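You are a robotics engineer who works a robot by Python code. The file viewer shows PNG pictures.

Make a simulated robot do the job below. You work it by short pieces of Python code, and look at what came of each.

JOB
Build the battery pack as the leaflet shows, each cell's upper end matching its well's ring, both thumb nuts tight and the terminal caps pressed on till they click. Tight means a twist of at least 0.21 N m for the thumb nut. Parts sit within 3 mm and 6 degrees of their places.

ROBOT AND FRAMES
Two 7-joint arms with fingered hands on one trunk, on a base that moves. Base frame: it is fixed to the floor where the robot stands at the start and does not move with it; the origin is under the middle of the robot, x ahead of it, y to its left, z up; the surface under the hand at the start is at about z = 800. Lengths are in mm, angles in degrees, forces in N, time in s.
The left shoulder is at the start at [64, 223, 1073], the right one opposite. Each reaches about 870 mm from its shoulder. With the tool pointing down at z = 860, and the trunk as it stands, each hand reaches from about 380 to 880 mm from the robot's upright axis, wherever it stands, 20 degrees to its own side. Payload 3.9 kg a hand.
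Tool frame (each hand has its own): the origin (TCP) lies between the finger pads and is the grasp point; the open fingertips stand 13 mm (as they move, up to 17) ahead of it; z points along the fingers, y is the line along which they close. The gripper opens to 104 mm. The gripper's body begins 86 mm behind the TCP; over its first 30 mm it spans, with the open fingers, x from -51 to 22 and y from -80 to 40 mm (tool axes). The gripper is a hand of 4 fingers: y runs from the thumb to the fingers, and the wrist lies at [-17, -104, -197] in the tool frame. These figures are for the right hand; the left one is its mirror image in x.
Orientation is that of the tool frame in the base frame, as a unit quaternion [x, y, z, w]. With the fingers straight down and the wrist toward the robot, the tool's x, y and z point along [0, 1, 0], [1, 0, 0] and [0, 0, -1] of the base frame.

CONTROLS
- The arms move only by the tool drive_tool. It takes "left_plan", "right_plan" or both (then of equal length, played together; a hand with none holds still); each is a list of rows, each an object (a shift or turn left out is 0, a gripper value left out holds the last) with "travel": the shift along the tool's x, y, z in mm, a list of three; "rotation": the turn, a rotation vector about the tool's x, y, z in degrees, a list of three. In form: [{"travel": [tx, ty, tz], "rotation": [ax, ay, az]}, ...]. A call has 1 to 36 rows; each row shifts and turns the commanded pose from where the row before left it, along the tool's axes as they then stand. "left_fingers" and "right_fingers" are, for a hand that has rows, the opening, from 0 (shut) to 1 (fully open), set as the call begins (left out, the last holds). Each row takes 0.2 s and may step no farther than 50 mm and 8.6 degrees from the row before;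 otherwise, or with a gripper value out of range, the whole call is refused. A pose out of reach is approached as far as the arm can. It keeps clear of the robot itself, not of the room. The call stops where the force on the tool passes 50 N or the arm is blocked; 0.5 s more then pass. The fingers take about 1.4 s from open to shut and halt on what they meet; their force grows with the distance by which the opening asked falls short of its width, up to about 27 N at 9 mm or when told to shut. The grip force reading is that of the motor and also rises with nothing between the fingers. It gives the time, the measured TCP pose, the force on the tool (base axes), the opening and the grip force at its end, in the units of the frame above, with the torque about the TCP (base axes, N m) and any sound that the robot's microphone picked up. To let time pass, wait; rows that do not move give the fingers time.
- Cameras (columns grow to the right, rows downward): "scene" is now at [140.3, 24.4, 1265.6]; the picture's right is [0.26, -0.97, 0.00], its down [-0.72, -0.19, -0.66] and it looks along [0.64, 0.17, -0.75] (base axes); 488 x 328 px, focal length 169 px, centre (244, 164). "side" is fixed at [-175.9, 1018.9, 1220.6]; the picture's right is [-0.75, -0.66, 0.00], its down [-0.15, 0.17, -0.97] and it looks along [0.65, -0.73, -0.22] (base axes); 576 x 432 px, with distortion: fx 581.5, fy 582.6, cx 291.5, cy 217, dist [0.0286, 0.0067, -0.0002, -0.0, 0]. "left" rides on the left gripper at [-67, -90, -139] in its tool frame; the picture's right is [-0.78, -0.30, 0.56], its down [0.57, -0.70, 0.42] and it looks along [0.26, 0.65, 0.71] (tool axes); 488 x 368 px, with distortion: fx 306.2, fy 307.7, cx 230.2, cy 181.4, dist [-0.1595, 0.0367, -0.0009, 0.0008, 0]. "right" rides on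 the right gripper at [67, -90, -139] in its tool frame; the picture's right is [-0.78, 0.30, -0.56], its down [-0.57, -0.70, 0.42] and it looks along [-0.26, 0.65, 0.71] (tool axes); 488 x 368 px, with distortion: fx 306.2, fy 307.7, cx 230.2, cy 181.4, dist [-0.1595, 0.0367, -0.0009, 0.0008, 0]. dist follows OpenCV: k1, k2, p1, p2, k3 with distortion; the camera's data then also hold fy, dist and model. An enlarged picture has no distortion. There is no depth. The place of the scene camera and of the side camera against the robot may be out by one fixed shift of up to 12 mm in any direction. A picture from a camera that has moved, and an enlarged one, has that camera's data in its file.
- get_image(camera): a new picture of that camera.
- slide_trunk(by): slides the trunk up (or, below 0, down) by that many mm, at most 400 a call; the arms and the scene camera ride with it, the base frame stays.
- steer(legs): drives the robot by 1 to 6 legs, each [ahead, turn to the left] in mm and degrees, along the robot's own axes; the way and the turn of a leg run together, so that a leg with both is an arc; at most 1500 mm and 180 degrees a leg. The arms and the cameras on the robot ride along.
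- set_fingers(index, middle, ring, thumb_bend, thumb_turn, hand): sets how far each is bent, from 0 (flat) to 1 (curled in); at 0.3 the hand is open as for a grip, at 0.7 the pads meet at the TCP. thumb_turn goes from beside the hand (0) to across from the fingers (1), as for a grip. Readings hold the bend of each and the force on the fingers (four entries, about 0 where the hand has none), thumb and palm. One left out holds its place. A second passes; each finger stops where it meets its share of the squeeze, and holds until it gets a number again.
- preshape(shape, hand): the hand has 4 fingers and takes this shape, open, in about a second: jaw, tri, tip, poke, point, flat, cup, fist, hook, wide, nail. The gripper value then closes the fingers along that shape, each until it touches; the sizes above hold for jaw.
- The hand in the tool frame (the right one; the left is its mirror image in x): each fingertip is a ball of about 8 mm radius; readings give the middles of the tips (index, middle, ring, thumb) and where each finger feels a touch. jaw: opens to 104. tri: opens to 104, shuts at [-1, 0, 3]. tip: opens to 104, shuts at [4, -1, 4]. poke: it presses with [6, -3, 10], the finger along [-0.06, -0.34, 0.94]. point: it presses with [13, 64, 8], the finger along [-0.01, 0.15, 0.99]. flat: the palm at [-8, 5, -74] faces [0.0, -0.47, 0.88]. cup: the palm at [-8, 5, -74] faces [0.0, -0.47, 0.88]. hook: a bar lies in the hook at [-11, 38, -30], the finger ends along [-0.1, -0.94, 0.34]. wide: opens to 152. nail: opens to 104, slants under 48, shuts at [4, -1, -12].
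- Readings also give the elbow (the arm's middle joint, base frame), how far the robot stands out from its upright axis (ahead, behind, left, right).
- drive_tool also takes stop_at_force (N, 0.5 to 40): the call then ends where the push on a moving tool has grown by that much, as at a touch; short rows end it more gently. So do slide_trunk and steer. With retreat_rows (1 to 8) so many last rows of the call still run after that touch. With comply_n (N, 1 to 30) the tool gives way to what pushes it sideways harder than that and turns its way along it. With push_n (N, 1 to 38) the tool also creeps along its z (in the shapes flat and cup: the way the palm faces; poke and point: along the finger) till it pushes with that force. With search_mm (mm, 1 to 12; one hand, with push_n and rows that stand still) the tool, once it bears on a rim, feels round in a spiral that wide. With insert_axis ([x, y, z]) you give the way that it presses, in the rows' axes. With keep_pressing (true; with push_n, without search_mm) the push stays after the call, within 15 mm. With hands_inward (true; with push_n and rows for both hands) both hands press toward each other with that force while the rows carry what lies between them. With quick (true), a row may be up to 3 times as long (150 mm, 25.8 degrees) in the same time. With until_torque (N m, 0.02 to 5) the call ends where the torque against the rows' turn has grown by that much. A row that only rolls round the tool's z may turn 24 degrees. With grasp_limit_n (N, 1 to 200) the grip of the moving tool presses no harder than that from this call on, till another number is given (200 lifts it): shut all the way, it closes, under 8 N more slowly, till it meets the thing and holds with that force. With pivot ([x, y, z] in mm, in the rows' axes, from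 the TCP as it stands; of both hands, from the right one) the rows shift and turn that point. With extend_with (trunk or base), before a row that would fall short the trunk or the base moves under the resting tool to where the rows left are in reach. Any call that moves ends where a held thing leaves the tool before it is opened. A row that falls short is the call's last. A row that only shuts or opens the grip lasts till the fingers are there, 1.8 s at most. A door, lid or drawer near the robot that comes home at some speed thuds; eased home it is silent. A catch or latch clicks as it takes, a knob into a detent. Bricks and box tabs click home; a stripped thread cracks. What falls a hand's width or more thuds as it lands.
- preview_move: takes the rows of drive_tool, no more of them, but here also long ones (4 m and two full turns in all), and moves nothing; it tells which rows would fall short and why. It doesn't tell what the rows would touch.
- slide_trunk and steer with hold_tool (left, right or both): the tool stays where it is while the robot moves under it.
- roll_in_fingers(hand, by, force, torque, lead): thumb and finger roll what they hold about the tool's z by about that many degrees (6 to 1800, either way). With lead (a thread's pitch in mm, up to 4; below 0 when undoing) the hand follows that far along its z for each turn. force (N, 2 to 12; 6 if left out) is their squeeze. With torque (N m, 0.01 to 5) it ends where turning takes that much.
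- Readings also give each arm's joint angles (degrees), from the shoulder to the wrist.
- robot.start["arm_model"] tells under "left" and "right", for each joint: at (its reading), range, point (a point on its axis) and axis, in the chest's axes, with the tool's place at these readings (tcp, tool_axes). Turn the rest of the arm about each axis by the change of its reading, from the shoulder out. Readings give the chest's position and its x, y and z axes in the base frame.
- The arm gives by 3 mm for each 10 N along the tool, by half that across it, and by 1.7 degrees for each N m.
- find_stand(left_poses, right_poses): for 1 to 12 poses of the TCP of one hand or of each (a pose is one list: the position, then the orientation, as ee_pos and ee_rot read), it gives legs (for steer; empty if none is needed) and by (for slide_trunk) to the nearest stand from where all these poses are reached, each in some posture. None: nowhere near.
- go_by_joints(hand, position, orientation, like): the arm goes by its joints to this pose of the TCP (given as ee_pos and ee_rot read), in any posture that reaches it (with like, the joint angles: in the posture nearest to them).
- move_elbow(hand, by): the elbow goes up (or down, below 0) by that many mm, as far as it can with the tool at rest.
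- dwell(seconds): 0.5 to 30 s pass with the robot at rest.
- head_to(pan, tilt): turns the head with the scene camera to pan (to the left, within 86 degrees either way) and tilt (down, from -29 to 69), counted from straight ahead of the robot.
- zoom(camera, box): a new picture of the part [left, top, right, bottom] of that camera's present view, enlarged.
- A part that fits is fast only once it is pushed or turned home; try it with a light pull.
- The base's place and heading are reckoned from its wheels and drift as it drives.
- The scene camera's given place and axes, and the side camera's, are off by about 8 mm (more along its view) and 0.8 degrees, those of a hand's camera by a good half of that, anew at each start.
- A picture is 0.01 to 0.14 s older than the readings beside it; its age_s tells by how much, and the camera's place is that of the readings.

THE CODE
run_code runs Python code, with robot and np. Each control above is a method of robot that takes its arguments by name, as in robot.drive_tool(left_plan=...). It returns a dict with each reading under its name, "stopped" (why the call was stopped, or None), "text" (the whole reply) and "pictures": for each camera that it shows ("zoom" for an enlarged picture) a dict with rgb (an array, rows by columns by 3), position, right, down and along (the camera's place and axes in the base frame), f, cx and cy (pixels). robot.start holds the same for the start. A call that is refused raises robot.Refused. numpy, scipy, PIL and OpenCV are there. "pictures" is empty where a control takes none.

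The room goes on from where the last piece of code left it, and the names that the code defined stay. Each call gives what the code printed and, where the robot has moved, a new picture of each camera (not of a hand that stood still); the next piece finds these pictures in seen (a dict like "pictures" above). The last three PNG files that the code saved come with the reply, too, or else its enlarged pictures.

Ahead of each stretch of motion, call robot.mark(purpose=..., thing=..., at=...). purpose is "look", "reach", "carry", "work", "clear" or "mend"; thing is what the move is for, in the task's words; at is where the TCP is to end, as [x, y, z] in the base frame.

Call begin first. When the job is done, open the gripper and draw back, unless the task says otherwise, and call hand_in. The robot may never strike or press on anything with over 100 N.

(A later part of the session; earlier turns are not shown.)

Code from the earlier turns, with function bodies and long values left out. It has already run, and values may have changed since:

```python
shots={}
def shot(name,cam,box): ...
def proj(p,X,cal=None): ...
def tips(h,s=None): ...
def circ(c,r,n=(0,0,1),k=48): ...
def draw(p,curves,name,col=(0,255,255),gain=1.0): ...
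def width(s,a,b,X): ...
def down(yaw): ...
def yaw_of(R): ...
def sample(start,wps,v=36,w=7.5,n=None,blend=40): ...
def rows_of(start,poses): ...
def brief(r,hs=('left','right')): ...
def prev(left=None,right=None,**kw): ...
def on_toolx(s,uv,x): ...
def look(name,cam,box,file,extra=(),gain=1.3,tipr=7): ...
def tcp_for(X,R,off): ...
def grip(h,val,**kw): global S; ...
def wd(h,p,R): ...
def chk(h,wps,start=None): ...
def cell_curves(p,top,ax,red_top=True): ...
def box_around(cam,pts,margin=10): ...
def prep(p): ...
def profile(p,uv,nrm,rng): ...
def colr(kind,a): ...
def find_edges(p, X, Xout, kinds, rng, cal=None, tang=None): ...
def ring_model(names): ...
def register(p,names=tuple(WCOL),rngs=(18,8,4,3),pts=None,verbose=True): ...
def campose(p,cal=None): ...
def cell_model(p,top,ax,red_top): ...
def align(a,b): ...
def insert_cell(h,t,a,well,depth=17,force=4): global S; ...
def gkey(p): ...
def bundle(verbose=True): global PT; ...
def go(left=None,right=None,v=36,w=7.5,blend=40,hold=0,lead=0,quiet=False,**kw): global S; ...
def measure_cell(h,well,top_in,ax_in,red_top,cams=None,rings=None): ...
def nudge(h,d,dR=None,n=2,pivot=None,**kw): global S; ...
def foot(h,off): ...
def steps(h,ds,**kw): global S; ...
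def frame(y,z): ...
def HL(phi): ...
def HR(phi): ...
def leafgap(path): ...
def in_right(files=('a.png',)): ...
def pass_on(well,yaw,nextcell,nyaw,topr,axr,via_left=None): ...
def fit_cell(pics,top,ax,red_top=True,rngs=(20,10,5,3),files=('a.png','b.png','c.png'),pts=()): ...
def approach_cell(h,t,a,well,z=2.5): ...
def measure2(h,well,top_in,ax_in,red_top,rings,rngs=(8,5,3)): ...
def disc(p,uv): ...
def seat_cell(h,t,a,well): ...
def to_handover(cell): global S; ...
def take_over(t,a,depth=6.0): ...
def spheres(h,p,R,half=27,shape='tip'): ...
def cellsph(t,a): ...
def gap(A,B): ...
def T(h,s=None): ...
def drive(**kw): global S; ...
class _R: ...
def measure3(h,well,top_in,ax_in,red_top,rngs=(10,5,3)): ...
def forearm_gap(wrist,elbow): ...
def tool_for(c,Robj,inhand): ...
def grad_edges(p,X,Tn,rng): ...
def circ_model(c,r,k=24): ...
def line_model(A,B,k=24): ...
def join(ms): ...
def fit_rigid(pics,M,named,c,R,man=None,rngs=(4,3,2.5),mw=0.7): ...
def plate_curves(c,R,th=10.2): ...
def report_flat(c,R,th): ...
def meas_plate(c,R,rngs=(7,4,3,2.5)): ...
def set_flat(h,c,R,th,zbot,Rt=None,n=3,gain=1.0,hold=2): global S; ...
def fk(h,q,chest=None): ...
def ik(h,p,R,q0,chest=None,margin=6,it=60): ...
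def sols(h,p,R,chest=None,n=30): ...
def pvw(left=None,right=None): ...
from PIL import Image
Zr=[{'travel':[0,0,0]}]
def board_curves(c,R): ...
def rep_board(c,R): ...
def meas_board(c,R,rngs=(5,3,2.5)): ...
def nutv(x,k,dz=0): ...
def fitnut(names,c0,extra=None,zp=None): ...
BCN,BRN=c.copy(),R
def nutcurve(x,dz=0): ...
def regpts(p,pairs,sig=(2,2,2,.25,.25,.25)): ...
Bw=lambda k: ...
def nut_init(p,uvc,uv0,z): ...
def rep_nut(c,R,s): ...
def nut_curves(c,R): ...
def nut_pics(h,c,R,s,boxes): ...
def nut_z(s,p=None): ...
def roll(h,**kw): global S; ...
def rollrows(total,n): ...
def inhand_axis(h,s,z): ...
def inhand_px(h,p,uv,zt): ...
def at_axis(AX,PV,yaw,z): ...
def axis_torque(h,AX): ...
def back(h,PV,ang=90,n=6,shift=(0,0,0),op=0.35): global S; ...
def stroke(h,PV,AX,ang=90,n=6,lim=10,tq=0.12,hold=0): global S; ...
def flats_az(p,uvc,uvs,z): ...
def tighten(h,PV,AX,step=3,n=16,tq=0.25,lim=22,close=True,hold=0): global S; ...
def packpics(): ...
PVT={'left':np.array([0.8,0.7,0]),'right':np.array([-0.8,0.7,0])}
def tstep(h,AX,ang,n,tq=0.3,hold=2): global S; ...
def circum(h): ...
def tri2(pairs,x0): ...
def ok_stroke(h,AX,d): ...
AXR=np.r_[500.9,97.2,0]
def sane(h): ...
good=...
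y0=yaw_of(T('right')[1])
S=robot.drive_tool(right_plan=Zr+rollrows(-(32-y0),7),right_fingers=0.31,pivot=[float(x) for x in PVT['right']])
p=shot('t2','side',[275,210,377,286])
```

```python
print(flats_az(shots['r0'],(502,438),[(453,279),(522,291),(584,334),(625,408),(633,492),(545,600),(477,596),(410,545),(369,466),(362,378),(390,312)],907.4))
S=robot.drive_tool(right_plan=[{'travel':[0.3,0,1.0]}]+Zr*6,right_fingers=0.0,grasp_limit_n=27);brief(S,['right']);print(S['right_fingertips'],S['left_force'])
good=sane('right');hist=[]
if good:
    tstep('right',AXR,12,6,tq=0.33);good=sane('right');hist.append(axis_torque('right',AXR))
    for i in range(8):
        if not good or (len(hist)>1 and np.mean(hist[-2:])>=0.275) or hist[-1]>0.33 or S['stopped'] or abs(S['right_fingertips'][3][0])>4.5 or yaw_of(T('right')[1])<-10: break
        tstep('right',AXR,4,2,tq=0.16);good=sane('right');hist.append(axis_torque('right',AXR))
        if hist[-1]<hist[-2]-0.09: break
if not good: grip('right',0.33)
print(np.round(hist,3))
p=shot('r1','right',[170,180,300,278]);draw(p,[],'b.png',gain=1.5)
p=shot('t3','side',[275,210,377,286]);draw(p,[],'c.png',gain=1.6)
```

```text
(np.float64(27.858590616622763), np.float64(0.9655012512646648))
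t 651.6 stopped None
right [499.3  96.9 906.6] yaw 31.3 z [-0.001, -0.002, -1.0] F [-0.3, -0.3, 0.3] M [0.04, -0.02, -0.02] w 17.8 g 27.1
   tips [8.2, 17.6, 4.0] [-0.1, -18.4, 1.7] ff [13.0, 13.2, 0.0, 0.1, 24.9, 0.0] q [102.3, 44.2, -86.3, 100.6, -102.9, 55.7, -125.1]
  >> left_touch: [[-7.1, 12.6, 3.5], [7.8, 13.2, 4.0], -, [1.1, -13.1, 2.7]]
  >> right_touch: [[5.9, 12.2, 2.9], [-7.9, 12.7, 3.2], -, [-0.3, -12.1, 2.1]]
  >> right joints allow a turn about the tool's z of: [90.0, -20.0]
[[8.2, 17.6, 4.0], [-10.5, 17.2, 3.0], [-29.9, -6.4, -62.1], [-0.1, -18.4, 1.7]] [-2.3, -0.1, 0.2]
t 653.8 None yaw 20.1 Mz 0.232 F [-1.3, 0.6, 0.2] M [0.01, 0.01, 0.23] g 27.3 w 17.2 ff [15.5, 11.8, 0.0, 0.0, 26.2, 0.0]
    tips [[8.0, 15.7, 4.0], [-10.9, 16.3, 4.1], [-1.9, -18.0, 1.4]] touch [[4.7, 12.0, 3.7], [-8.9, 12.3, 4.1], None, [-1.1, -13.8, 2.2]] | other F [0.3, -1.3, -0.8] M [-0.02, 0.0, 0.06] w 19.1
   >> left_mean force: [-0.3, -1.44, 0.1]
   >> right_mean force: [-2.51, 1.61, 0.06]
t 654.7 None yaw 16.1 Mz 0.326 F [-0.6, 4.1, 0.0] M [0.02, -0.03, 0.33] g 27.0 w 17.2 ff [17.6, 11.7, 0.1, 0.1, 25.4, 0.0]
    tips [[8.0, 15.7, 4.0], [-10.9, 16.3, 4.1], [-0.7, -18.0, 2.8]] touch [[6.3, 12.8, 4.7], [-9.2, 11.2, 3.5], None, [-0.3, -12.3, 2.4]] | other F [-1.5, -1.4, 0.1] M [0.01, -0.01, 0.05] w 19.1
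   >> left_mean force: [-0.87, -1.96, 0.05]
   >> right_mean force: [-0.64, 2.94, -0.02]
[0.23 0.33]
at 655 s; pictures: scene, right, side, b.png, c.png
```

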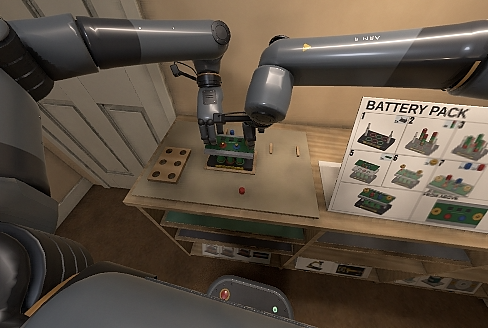

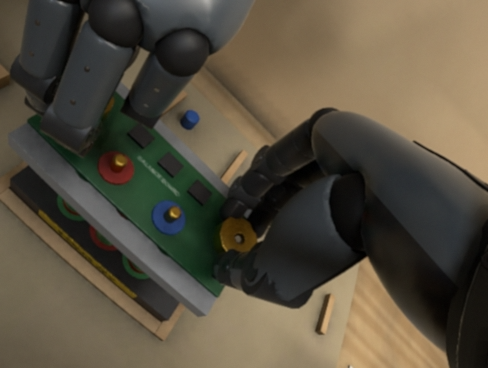

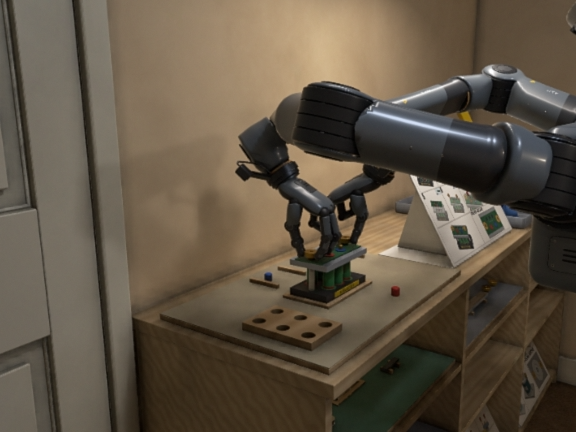

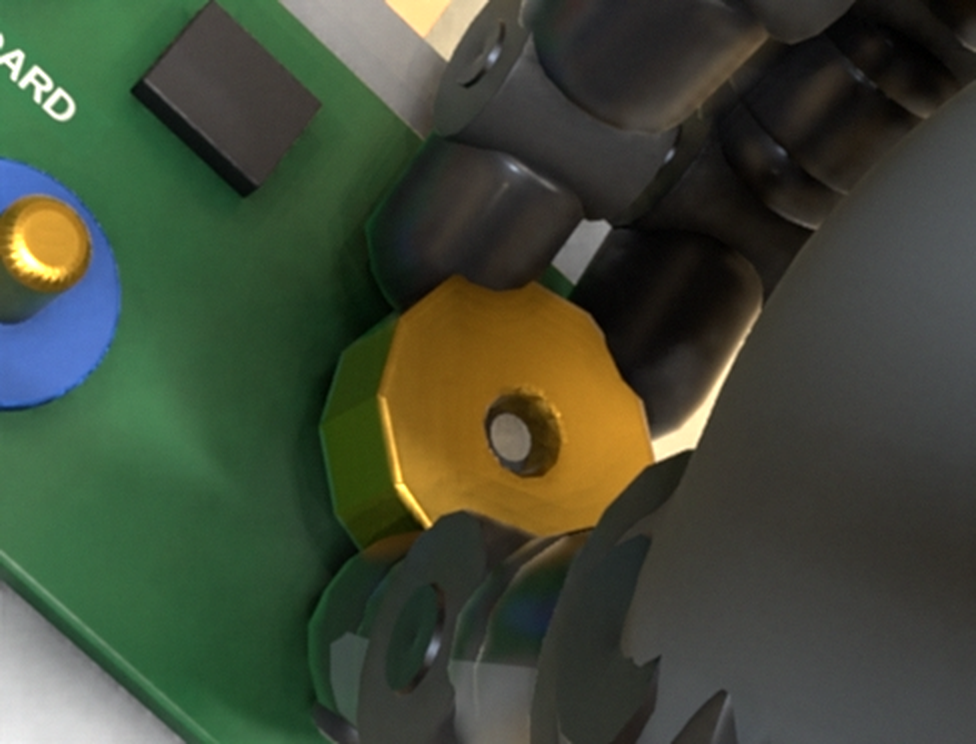

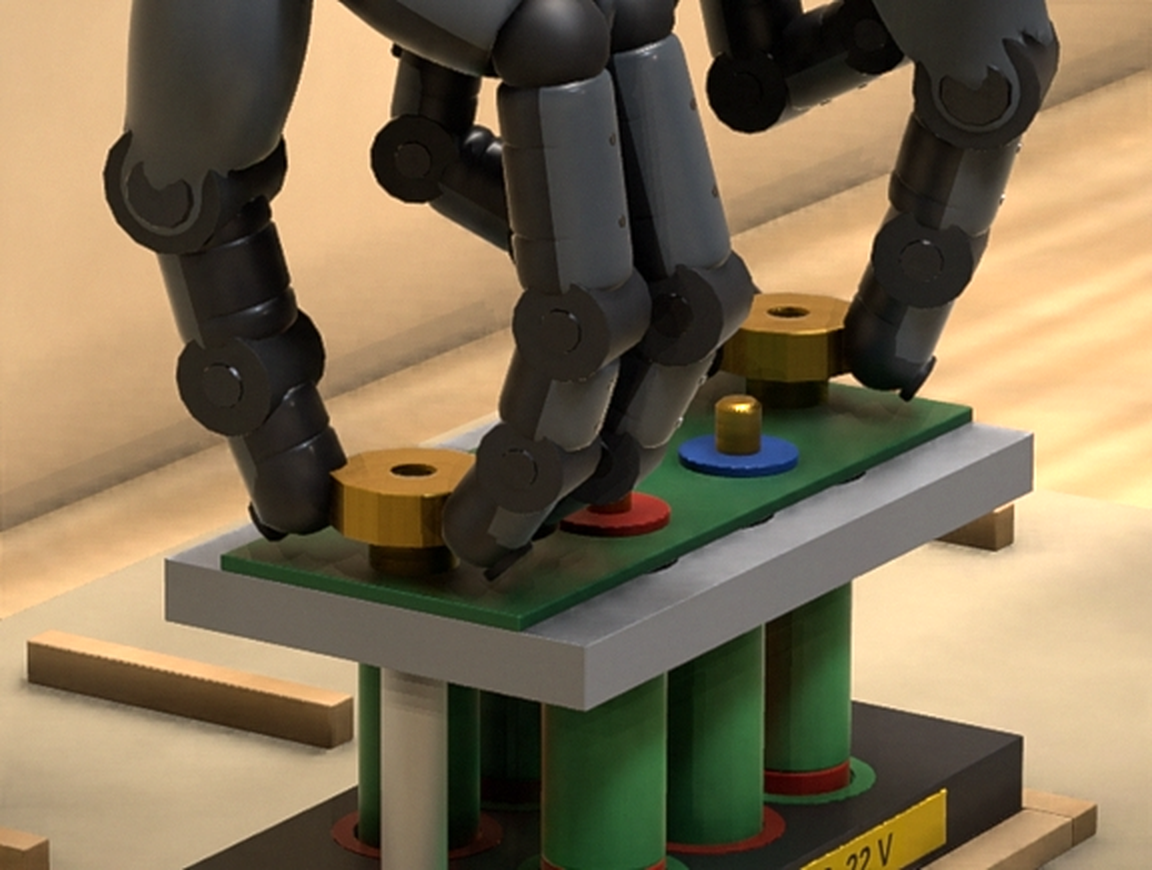

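```python
ms=[]
for i in range(3):
    S=robot.dwell(seconds=0.5);ms.append((S['right_ft_torque'][2],S['left_ft_torque'][2]))
print(ms,S['right_fingertips'],S['right_finger forces'])
print([l for l in S['text'].split('\n') if not l.startswith(('left','right'))])
print('right flats now',flats_az(shots['r1'],(526,432),[(383,398),(399,485),(399,315),(459,275),(643,402)],907.4))
p=shot('s2','left',[180,180,330,293]);draw(p,[],'a.png',gain=1.5)
p=shot('r2','right',[170,180,300,278]);draw(p,[],'b.png',gain=1.5)
```

```text
[(0.3, 0.04), (0.25, 0.08), (0.28, 0.04)] [[8.0, 15.7, 4.0], [-11.3, 15.6, 2.8], [-30.3, -4.0, -64.6], [1.0, -17.8, 3.0]] [17.2, 11.1, 0.0, 0.0, 24.4, 0.0]
['t: 656.2', 'trunk travel left (down, up): [-523.0, 417.0]', 'robot x, y, heading: [-1.1, 1.6, 0.1]', 'stands out: [652.0, 235.0, 488.0, 337.0]', 'chest position: [-0.6, 0.9, 1071.2]', 'chest axes: [[1.0, 0.0, 0.0], [0.0, 1.0, -0.0003], [0.0, 0.0003, 1.0]]', 'head pan, tilt: [13.9, 49.9]']
right flats now (np.float64(19.712091702623756), np.float64(0.8624980800737777))
at 656 s; pictures: scene, side, a.png, b.png
```

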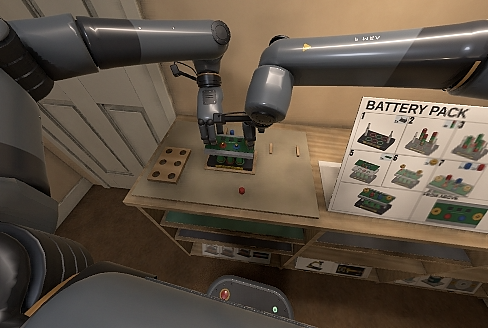

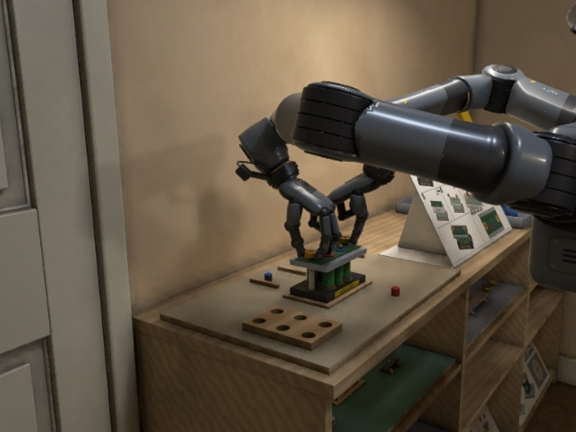

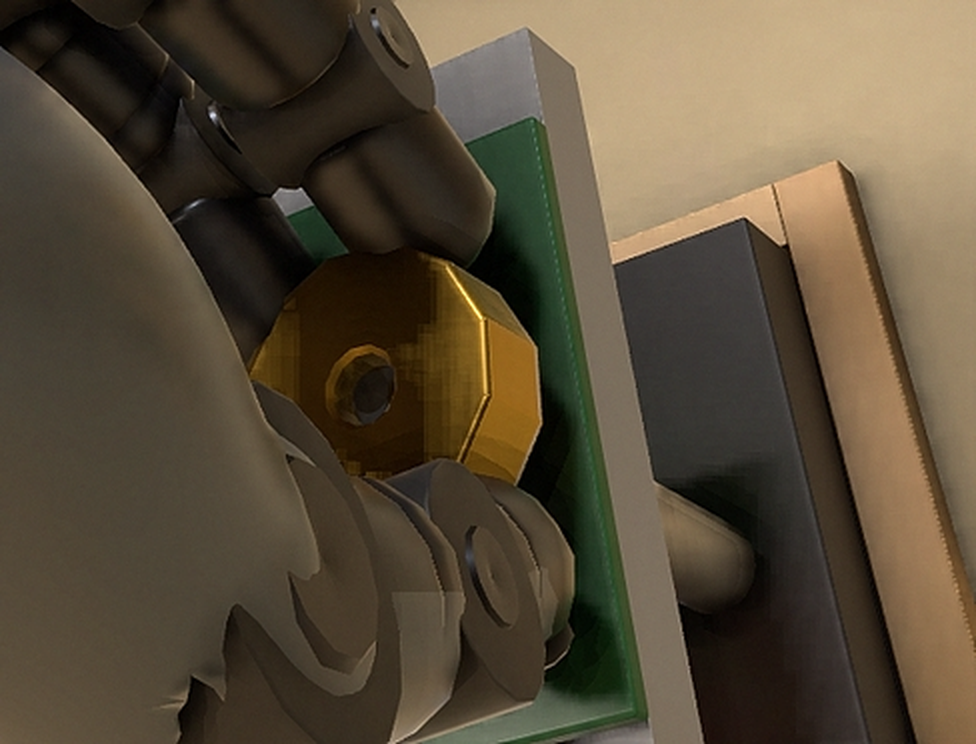

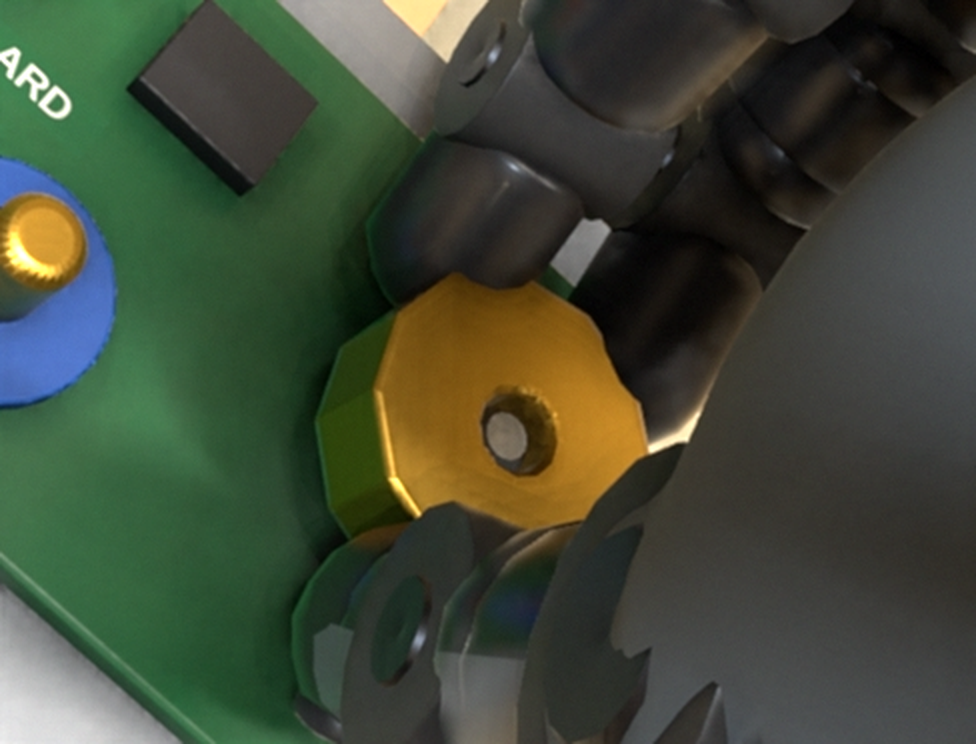

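```python
pa=shot('cR_side','side',[348,255,444,327]);draw(pa,[PT['capR'],circ(PT['capR'],8.7)],'a.png',gain=1.5)
pb=shot('cB_side','side',[220,240,316,312]);draw(pb,[PT['capB'],circ(PT['capB'],8.7)],'b.png',gain=1.5)
pc_=shot('cR_scene','scene',[200,150,281,205]);register(pc_);draw(pc_,[PT['capR'],circ(PT['capR'],8.7)],'c.png',gain=1.4)
pd=shot('cB_right','right',[148,88,230,150]);draw(pd,[PT['capB'],circ(PT['capB'],8.7)],'d.png',gain=1.5)
im=Image.new('RGB',(1200,900));
for i,(f,b) in enumerate((('a.png',(400,280,750,560)),('b.png',(400,280,750,560)),('c.png',(330,340,680,620)),('d.png',(250,180,730,564)))):
    im.paste(Image.open(f).crop(b).resize((600,450) if False else (562,450),Image.LANCZOS),(600*(i%2),450*(i//2)))
im.save('e.png')
import os
for f in ('a.png','b.png','c.png','d.png'): os.remove(f)
print(proj(pa,PT['capR']),proj(pb,PT['capB']),proj(pc_,PT['capR']),proj(pd,PT['capB']))
```

```text
reg scene [-0.1   0.07  0.18 -0.01 -0.   -0.04] n 120 inl 104 med 0.36 bias out/in -0.29 0.06
[568.6  390.73] [578.91 404.28] [504.55 467.78] [535.14 353.61]
at 656 s; pictures: e.png
```

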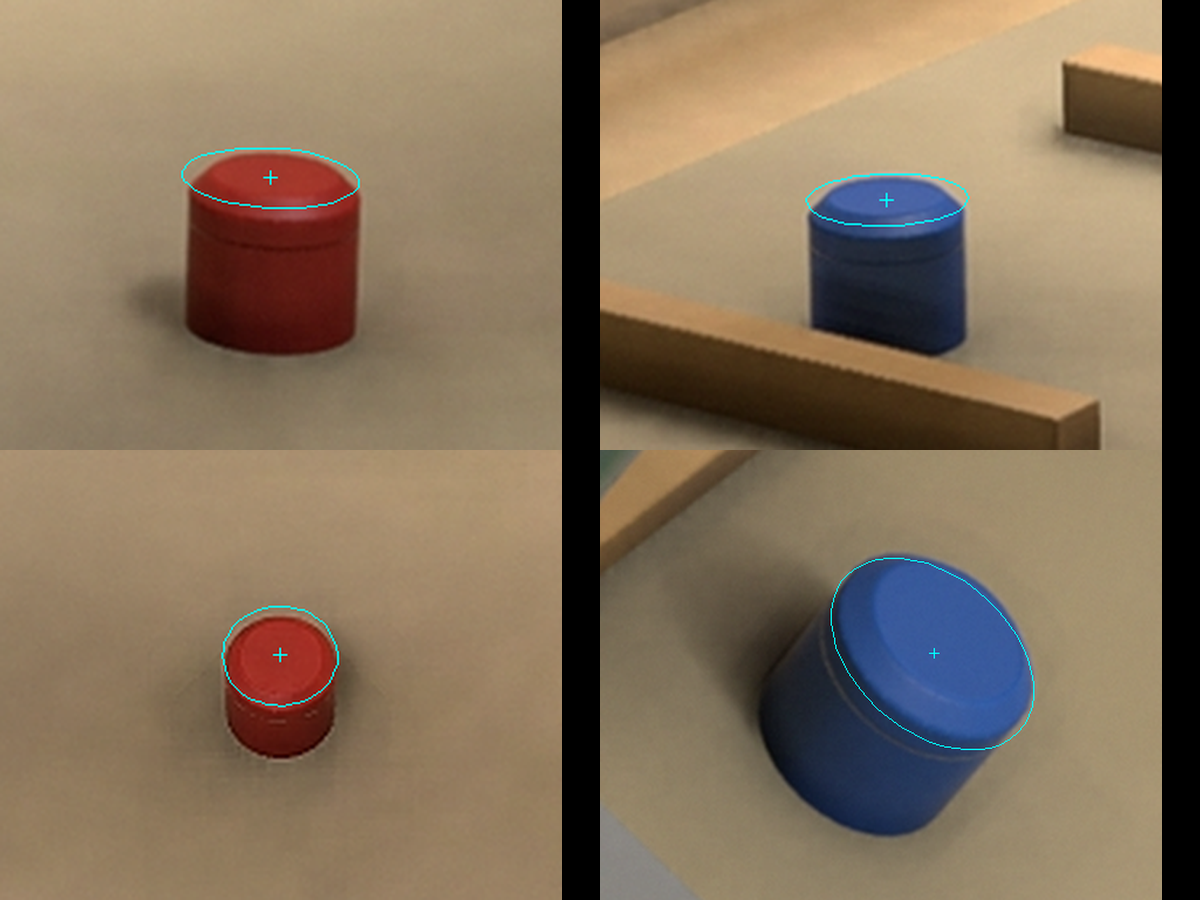

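```python
CR=np.array([381.0,93.4,828.0]);CB=np.array([626.2,191.4,828.0]);CH=15.3
PCAP=np.array([-1.4,1.0,3.4])
Rc=down(8);pC=tcp_for(CR-[0,0,4.6],Rc,PCAP);print(pC)
pR=T('right')[0];pL=T('left')[0]
wR=[(pR+[0,0,36],down(14),15),(np.array([420,95,942.]),down(8),35),(pC+[0,0,62],Rc,20),(pC+[0,0,22],Rc)]
PARKL=(np.array([470,385,990.]),down(-145))
wL=[(pL+[0,0,38],down(-158),18),PARKL]
pr=sample(T('right'),wR,v=28);pl=sample(T('left'),wL,v=30);pl=pl+[pl[-1]]*(len(pr)-len(pl));print(len(pr),[int(wd('right',*q)) for q in pr],[int(gap(spheres('left',*a,half=27,shape='tri'),spheres('right',*b,half=25,shape='tri'))) for a,b in zip(pl,pr)])
txt=robot.preview_move(left_plan=rows_of(T('left'),pl+[pl[-1]]),right_plan=rows_of(T('right'),pr+[(pC,Rc)]))['text'];print(txt)
assert 'every row is in reach' in txt
robot.mark(purpose='clear',thing='thumb nuts',at=[500.,97.,943.])
S=robot.drive_tool(left_plan=Zr*2,right_plan=Zr*2,left_fingers=0.34,right_fingers=0.32);brief(S)
assert max(S['left_finger forces']+S['right_finger forces'])<1.5
robot.mark(purpose='reach',thing='red cap',at=[float(x) for x in pC])
pr=sample(T('right'),wR,v=28);pl=sample(T('left'),wL,v=30);pl=pl+[pl[-1]]*(len(pr)-len(pl))
S=robot.drive_tool(left_plan=rows_of(T('left'),pl)+Zr*2,right_plan=rows_of(T('right'),pr)+Zr*2);brief(S)
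print(T('right')[0]-wR[-1][0]);print(tips('right')-CR)
c,R=meas_board(BCN,BRN)
p=look('cRh','right',[140,170,310,298],'c.png',extra=[circ(CR,6.5)],gain=1.4)
```

```text
[379.81  94.65 826.8 ]
10 [439, 441, 427, 409, 392, 376, 364, 358, 358, 358] [46, 47, 69, 98, 129, 163, 188, 208, 215, 216]
every row is in reach
left fingertips at the last pose, as now bent (base frame): [[452.0, 382.0, 988.0], [463.0, 367.0, 988.0], [491.0, 363.0, 1056.0], [487.0, 396.0, 989.0]]
right fingertips at the last pose, as now bent (base frame): [[394.0, 107.0, 823.0], [397.0, 88.0, 824.0], [380.0, 67.0, 892.0], [361.0, 96.0, 824.0]]
t 657.8 stopped None
left [489.6 218.  907.6] yaw -159.8 z [0.0, -0.003, -1.0] F [0.3, 0.0, 0.9] M [0.0, 0.01, 0.0] w 33.9 g 0.0
   tips [-9.4, 25.1, 3.8] [0.8, -26.9, 3.4] ff [0.0, 0.1, 0.0, 0.0, 0.1, 0.1] q [93.2, 68.7, -86.4, 94.6, 138.3, -100.6, -115.1]
right [498.7  95.8 907.1] yaw 15.7 z [0.004, -0.008, -1.0] F [-1.4, -0.1, 0.0] M [0.01, 0.01, -0.02] w 33.1 g 0.0
   tips [8.7, 24.6, 4.4] [0.5, -25.2, 2.6] ff [0.0, 0.0, 0.1, 0.0, 0.1, 0.0] q [105.8, 40.1, -87.4, 100.0, -106.8, 65.3, -106.0]
  >> left joints allow a turn about the tool's z of: [60.0, -140.0]
  >> right joints allow a turn about the tool's z of: [70.0, -40.0]
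t 660.3 stopped None
left [470.5 385.4 992.2] yaw -145.3 z [-0.001, -0.002, -1.0] F [0.4, -0.1, 0.2] M [-0.01, 0.03, 0.0] w 34.3 g 0.0
   tips [-9.4, 25.1, 3.8] [0.8, -26.9, 3.4] ff [0.1, 0.0, 0.0, 0.0, 0.0, 0.0] q [96.4, 87.2, -86.2, 85.9, 140.2, -115.4, -118.3]
right [380.   96.4 848.3] yaw 7.9 z [-0.008, 0.007, -1.0] F [0.2, -0.2, 0.2] M [-0.01, -0.06, 0.0] w 32.7 g 0.0
   tips [8.7, 24.6, 4.4] [0.5, -25.2, 2.6] ff [0.0, 0.0, 0.0, 0.0, 0.0, 0.1] q [108.7, 32.4, -90.7, 116.8, -113.5, 75.1, -73.8]
  >> left joints allow a turn about the tool's z of: [50.0, -280.0]
  >> right joints allow a turn about the tool's z of: [280.0, -60.0]
[ 0.19  1.75 -0.5 ]
[[ 22.14  15.01  15.8 ]
 [ 23.87  -4.83  15.26]
 [ -3.14 -27.89  73.82]
 [-26.05   0.06  17.87]]
 edges [('side', 108, 0.07), ('scene', 40, 0.2)]
 centre [493.66 156.67 891.74] tilt/yaw [ 0.05 -0.03 -0.37] holes-studs [[-0.55, 0.04, -16.85], [-1.39, -0.07, -16.98]]
cRh {'Hnr': (777, 78), 'Pnl': (857, 318), 'capR': (462, 440)}
at 660 s; pictures: scene, right, left, side, a.png, b.png, c.png
```

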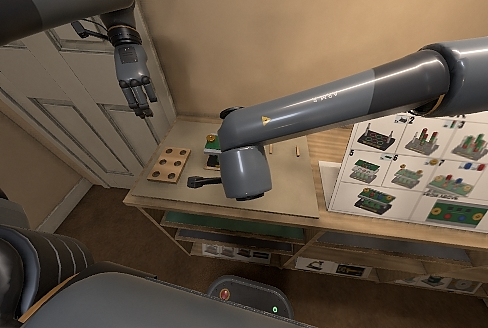

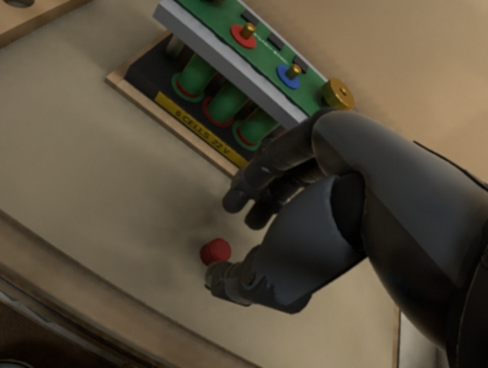

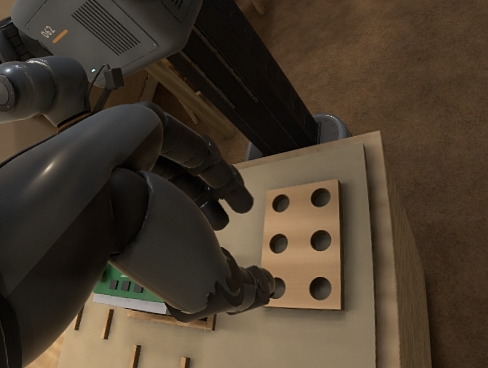

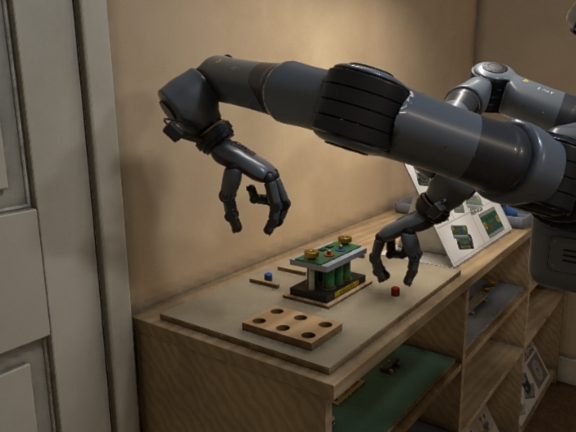

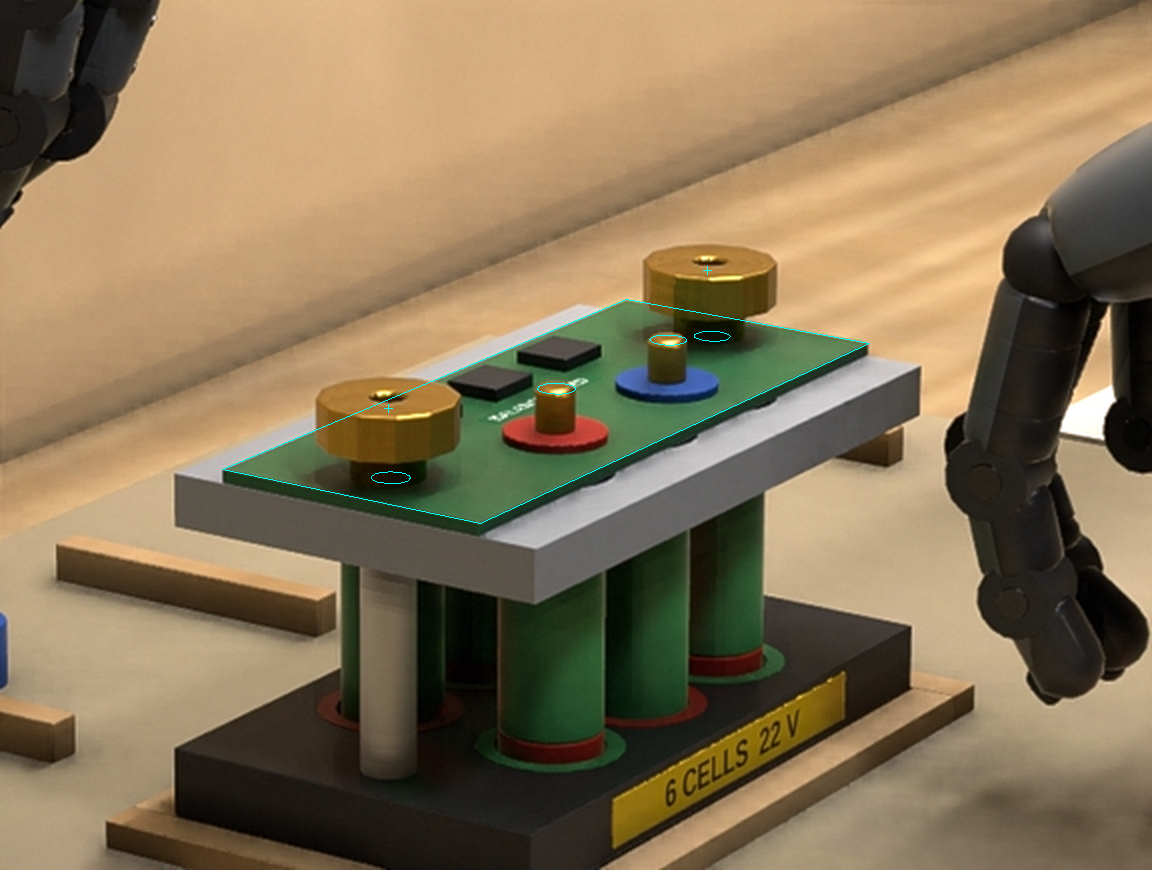

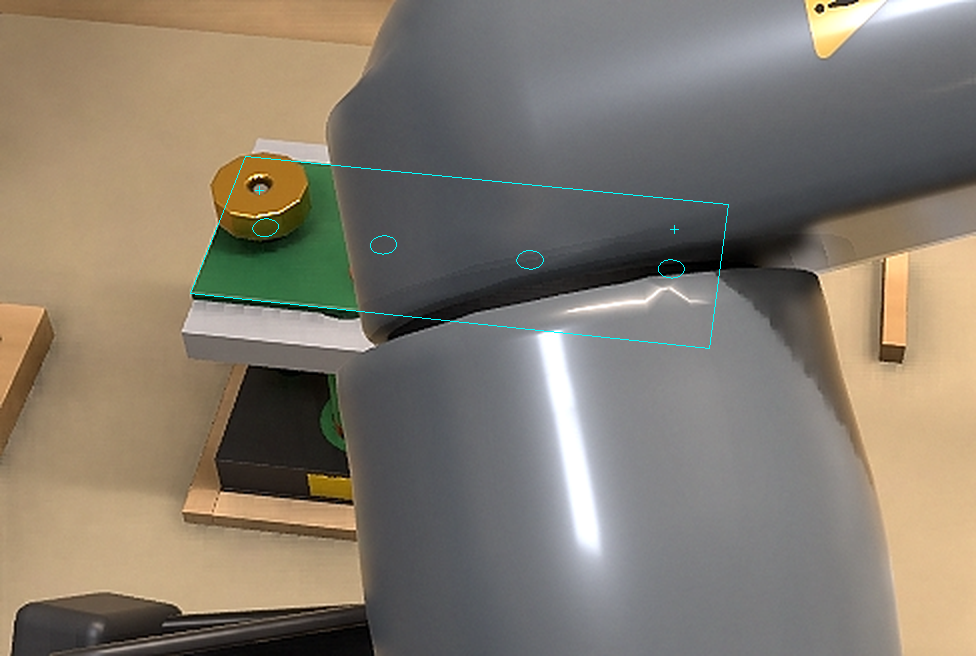

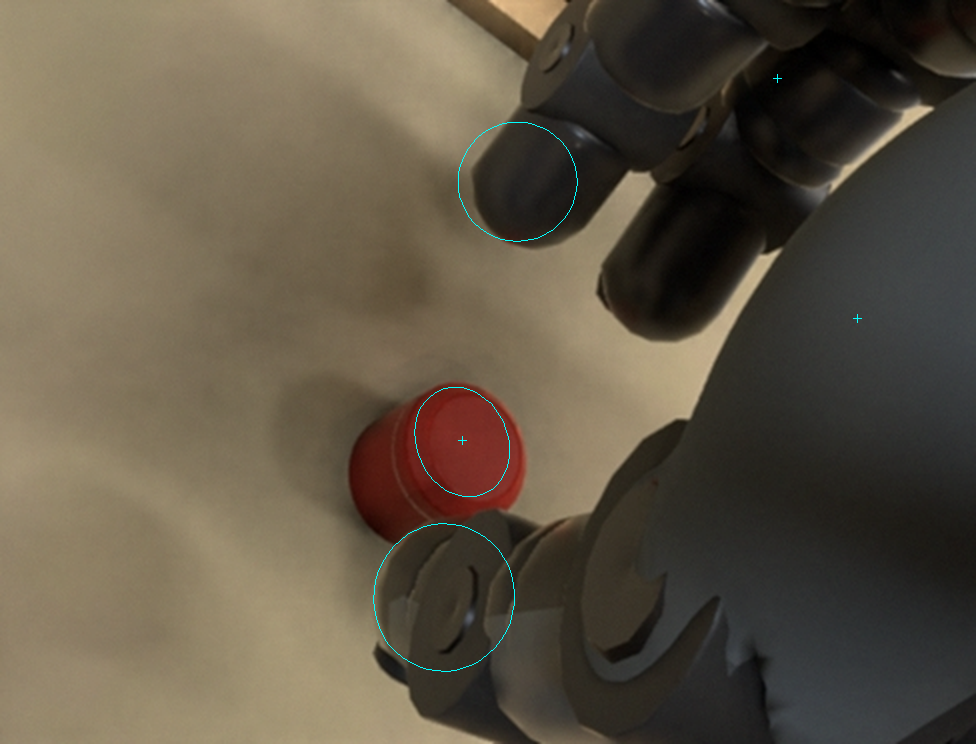

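```python
S=robot.drive_tool(right_plan=[{'travel':[-0.9,0,5]},{'travel':[-0.9,0.2,8]},{'travel':[0,0,6]},{'travel':[0,0,2.5]},{'travel':[0,0,0]}],right_fingers=0.25);brief(S,['right'])
print(tips('right')-CR)
pa=look('cR1','right',[170,180,300,278],'a.png',extra=[circ(CR,6.5)],gain=1.4)
pb=look('cR1s','side',[348,250,444,322],'b.png',extra=[circ(CR,6.5)],gain=1.5)
```

```text
t 661.8 stopped None
right [380.5  93.9 827.7] yaw 7.9 z [-0.008, 0.007, -1.0] F [0.3, 0.1, 0.5] M [0.01, -0.01, -0.01] w 25.7 g 0.1
   tips [9.0, 20.9, 4.7] [0.1, -20.3, 3.3] ff [0.0, 0.0, 0.0, 0.0, 0.1, 0.0] q [107.1, 30.8, -92.7, 116.4, -116.3, 74.3, -72.0]
  >> right joints allow a turn about the tool's z of: [280.0, -60.0]
[[ 18.94  12.31  -5.07]
 [ 21.79  -7.59  -4.62]
 [ -2.64 -30.39  53.22]
 [-20.65  -2.16  -3.47]]
cR1 {'capR': (508, 448)}
cR1s {'Hnr': (209, 300), 'P1': (275, 191), 'P2': (382, 153), 'P3': (483, 117), 'P4': (445, 237), 'P5': (549, 198), 'P6': (651, 161), 'Pfl': (26, 217), 'Pfr': (523, 46), 'PhL': (257, 250), 'PhR': (658, 105), 'Pnl': (399, 323), 'Pnr': (888, 137), 'capR': (569, 451)}
at 662 s; pictures: scene, right, side, a.png, b.png
```

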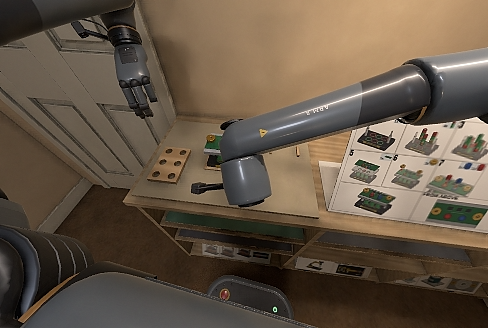

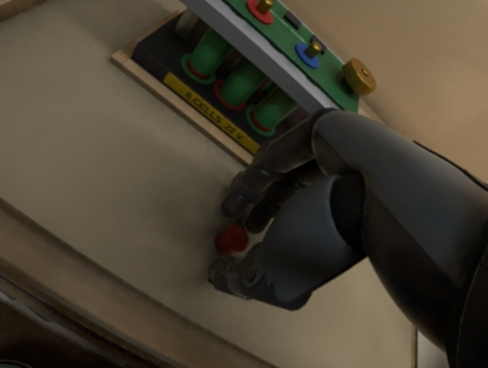

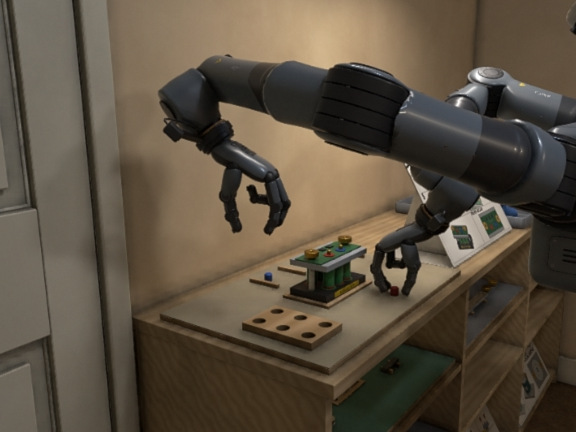

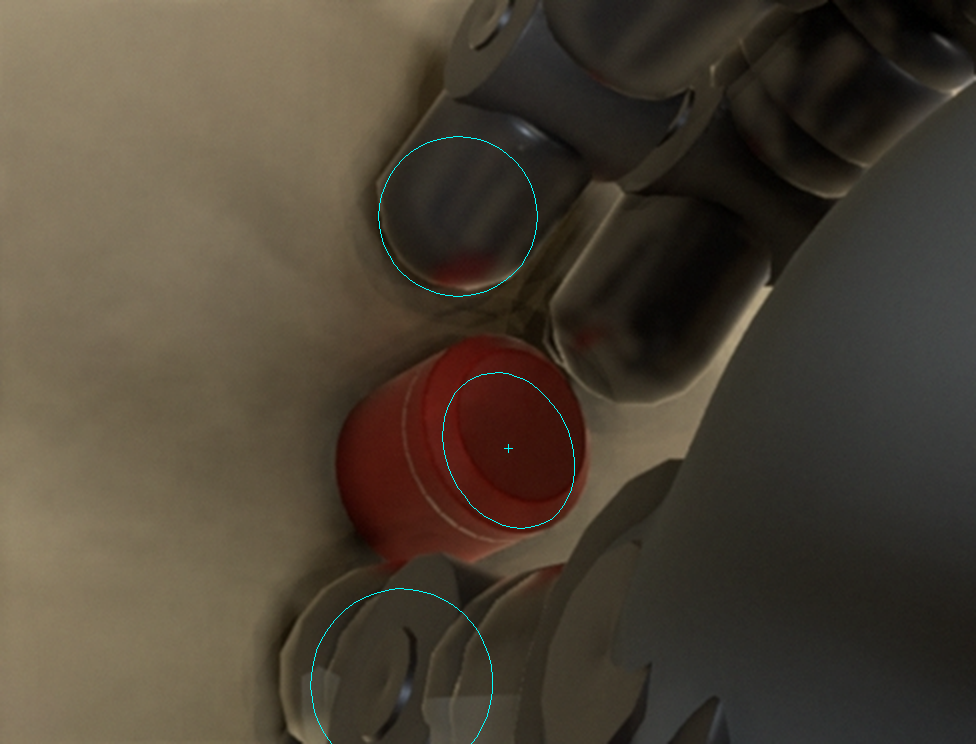

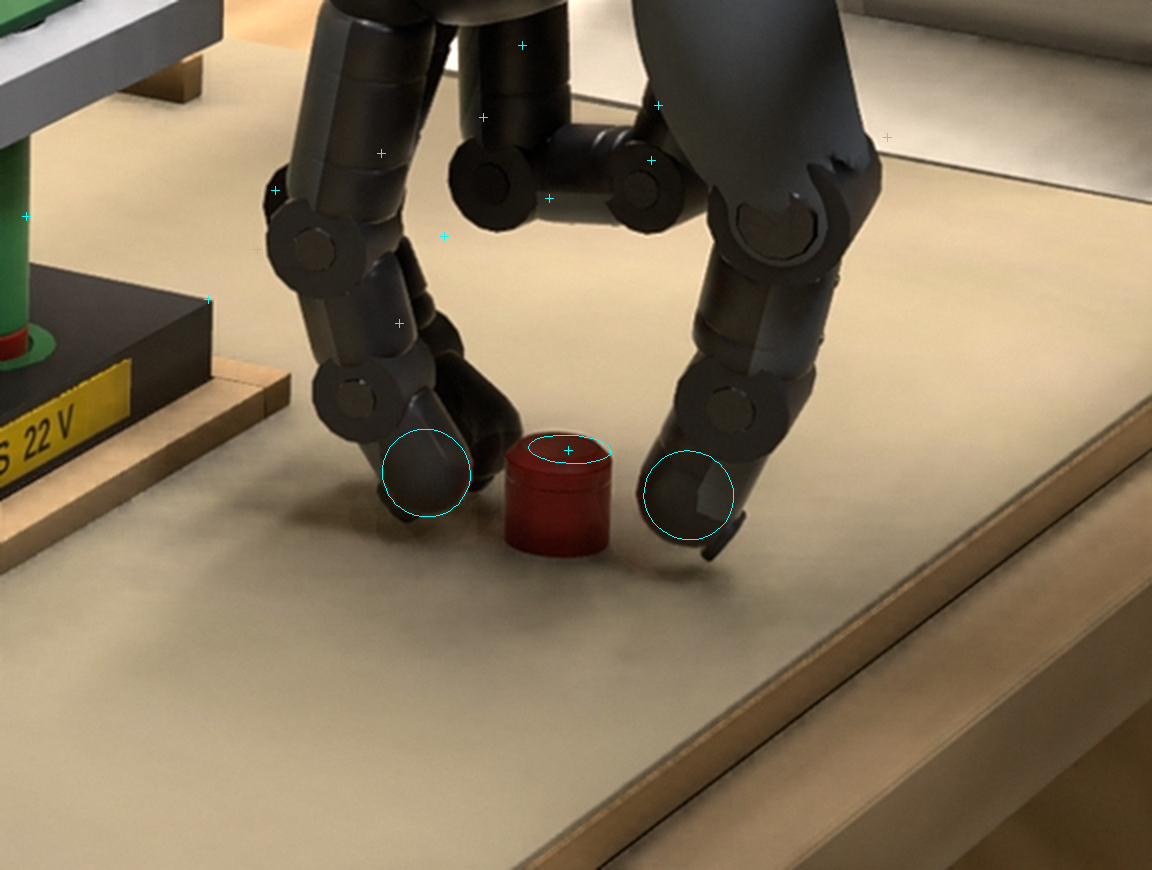

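```python
S=robot.drive_tool(right_plan=[{'travel':[0,0.6,0.4]}]+Zr*4,right_fingers=0.0,grasp_limit_n=9);brief(S,['right']);print(S['right_fingertips'],circum('right'))
pa=shot('cR2','right',[170,180,300,278]);draw(pa,[],'a.png',gain=1.5)
pb=shot('cR2s','side',[348,250,444,322]);draw(pb,[],'b.png',gain=1.5)
```

```text
t 664.0 stopped None
right [381.6  94.3 827.3] yaw 7.9 z [-0.008, 0.007, -1.0] F [-0.4, -1.2, 0.5] M [0.04, 0.03, -0.03] w 9.8 g 5.9
   tips [8.0, 12.0, 3.3] [0.5, -12.4, 2.5] ff [2.3, 3.5, 0.0, 0.0, 5.1, 0.1] q [107.1, 30.7, -92.7, 116.2, -116.3, 74.2, -72.1]
  >> right_touch: [[3.7, 7.7, 3.8], [-6.5, 8.3, 4.3], -, [0.7, -6.1, 2.9]]
  >> right joints allow a turn about the tool's z of: [280.0, -60.0]
[[8.0, 12.0, 3.3], [-11.7, 11.5, 4.0], [-29.6, -5.9, -64.0], [0.5, -12.4, 2.5]] [-1.61  2.18 13.74]
at 664 s; pictures: scene, right, side, a.png, b.png
```

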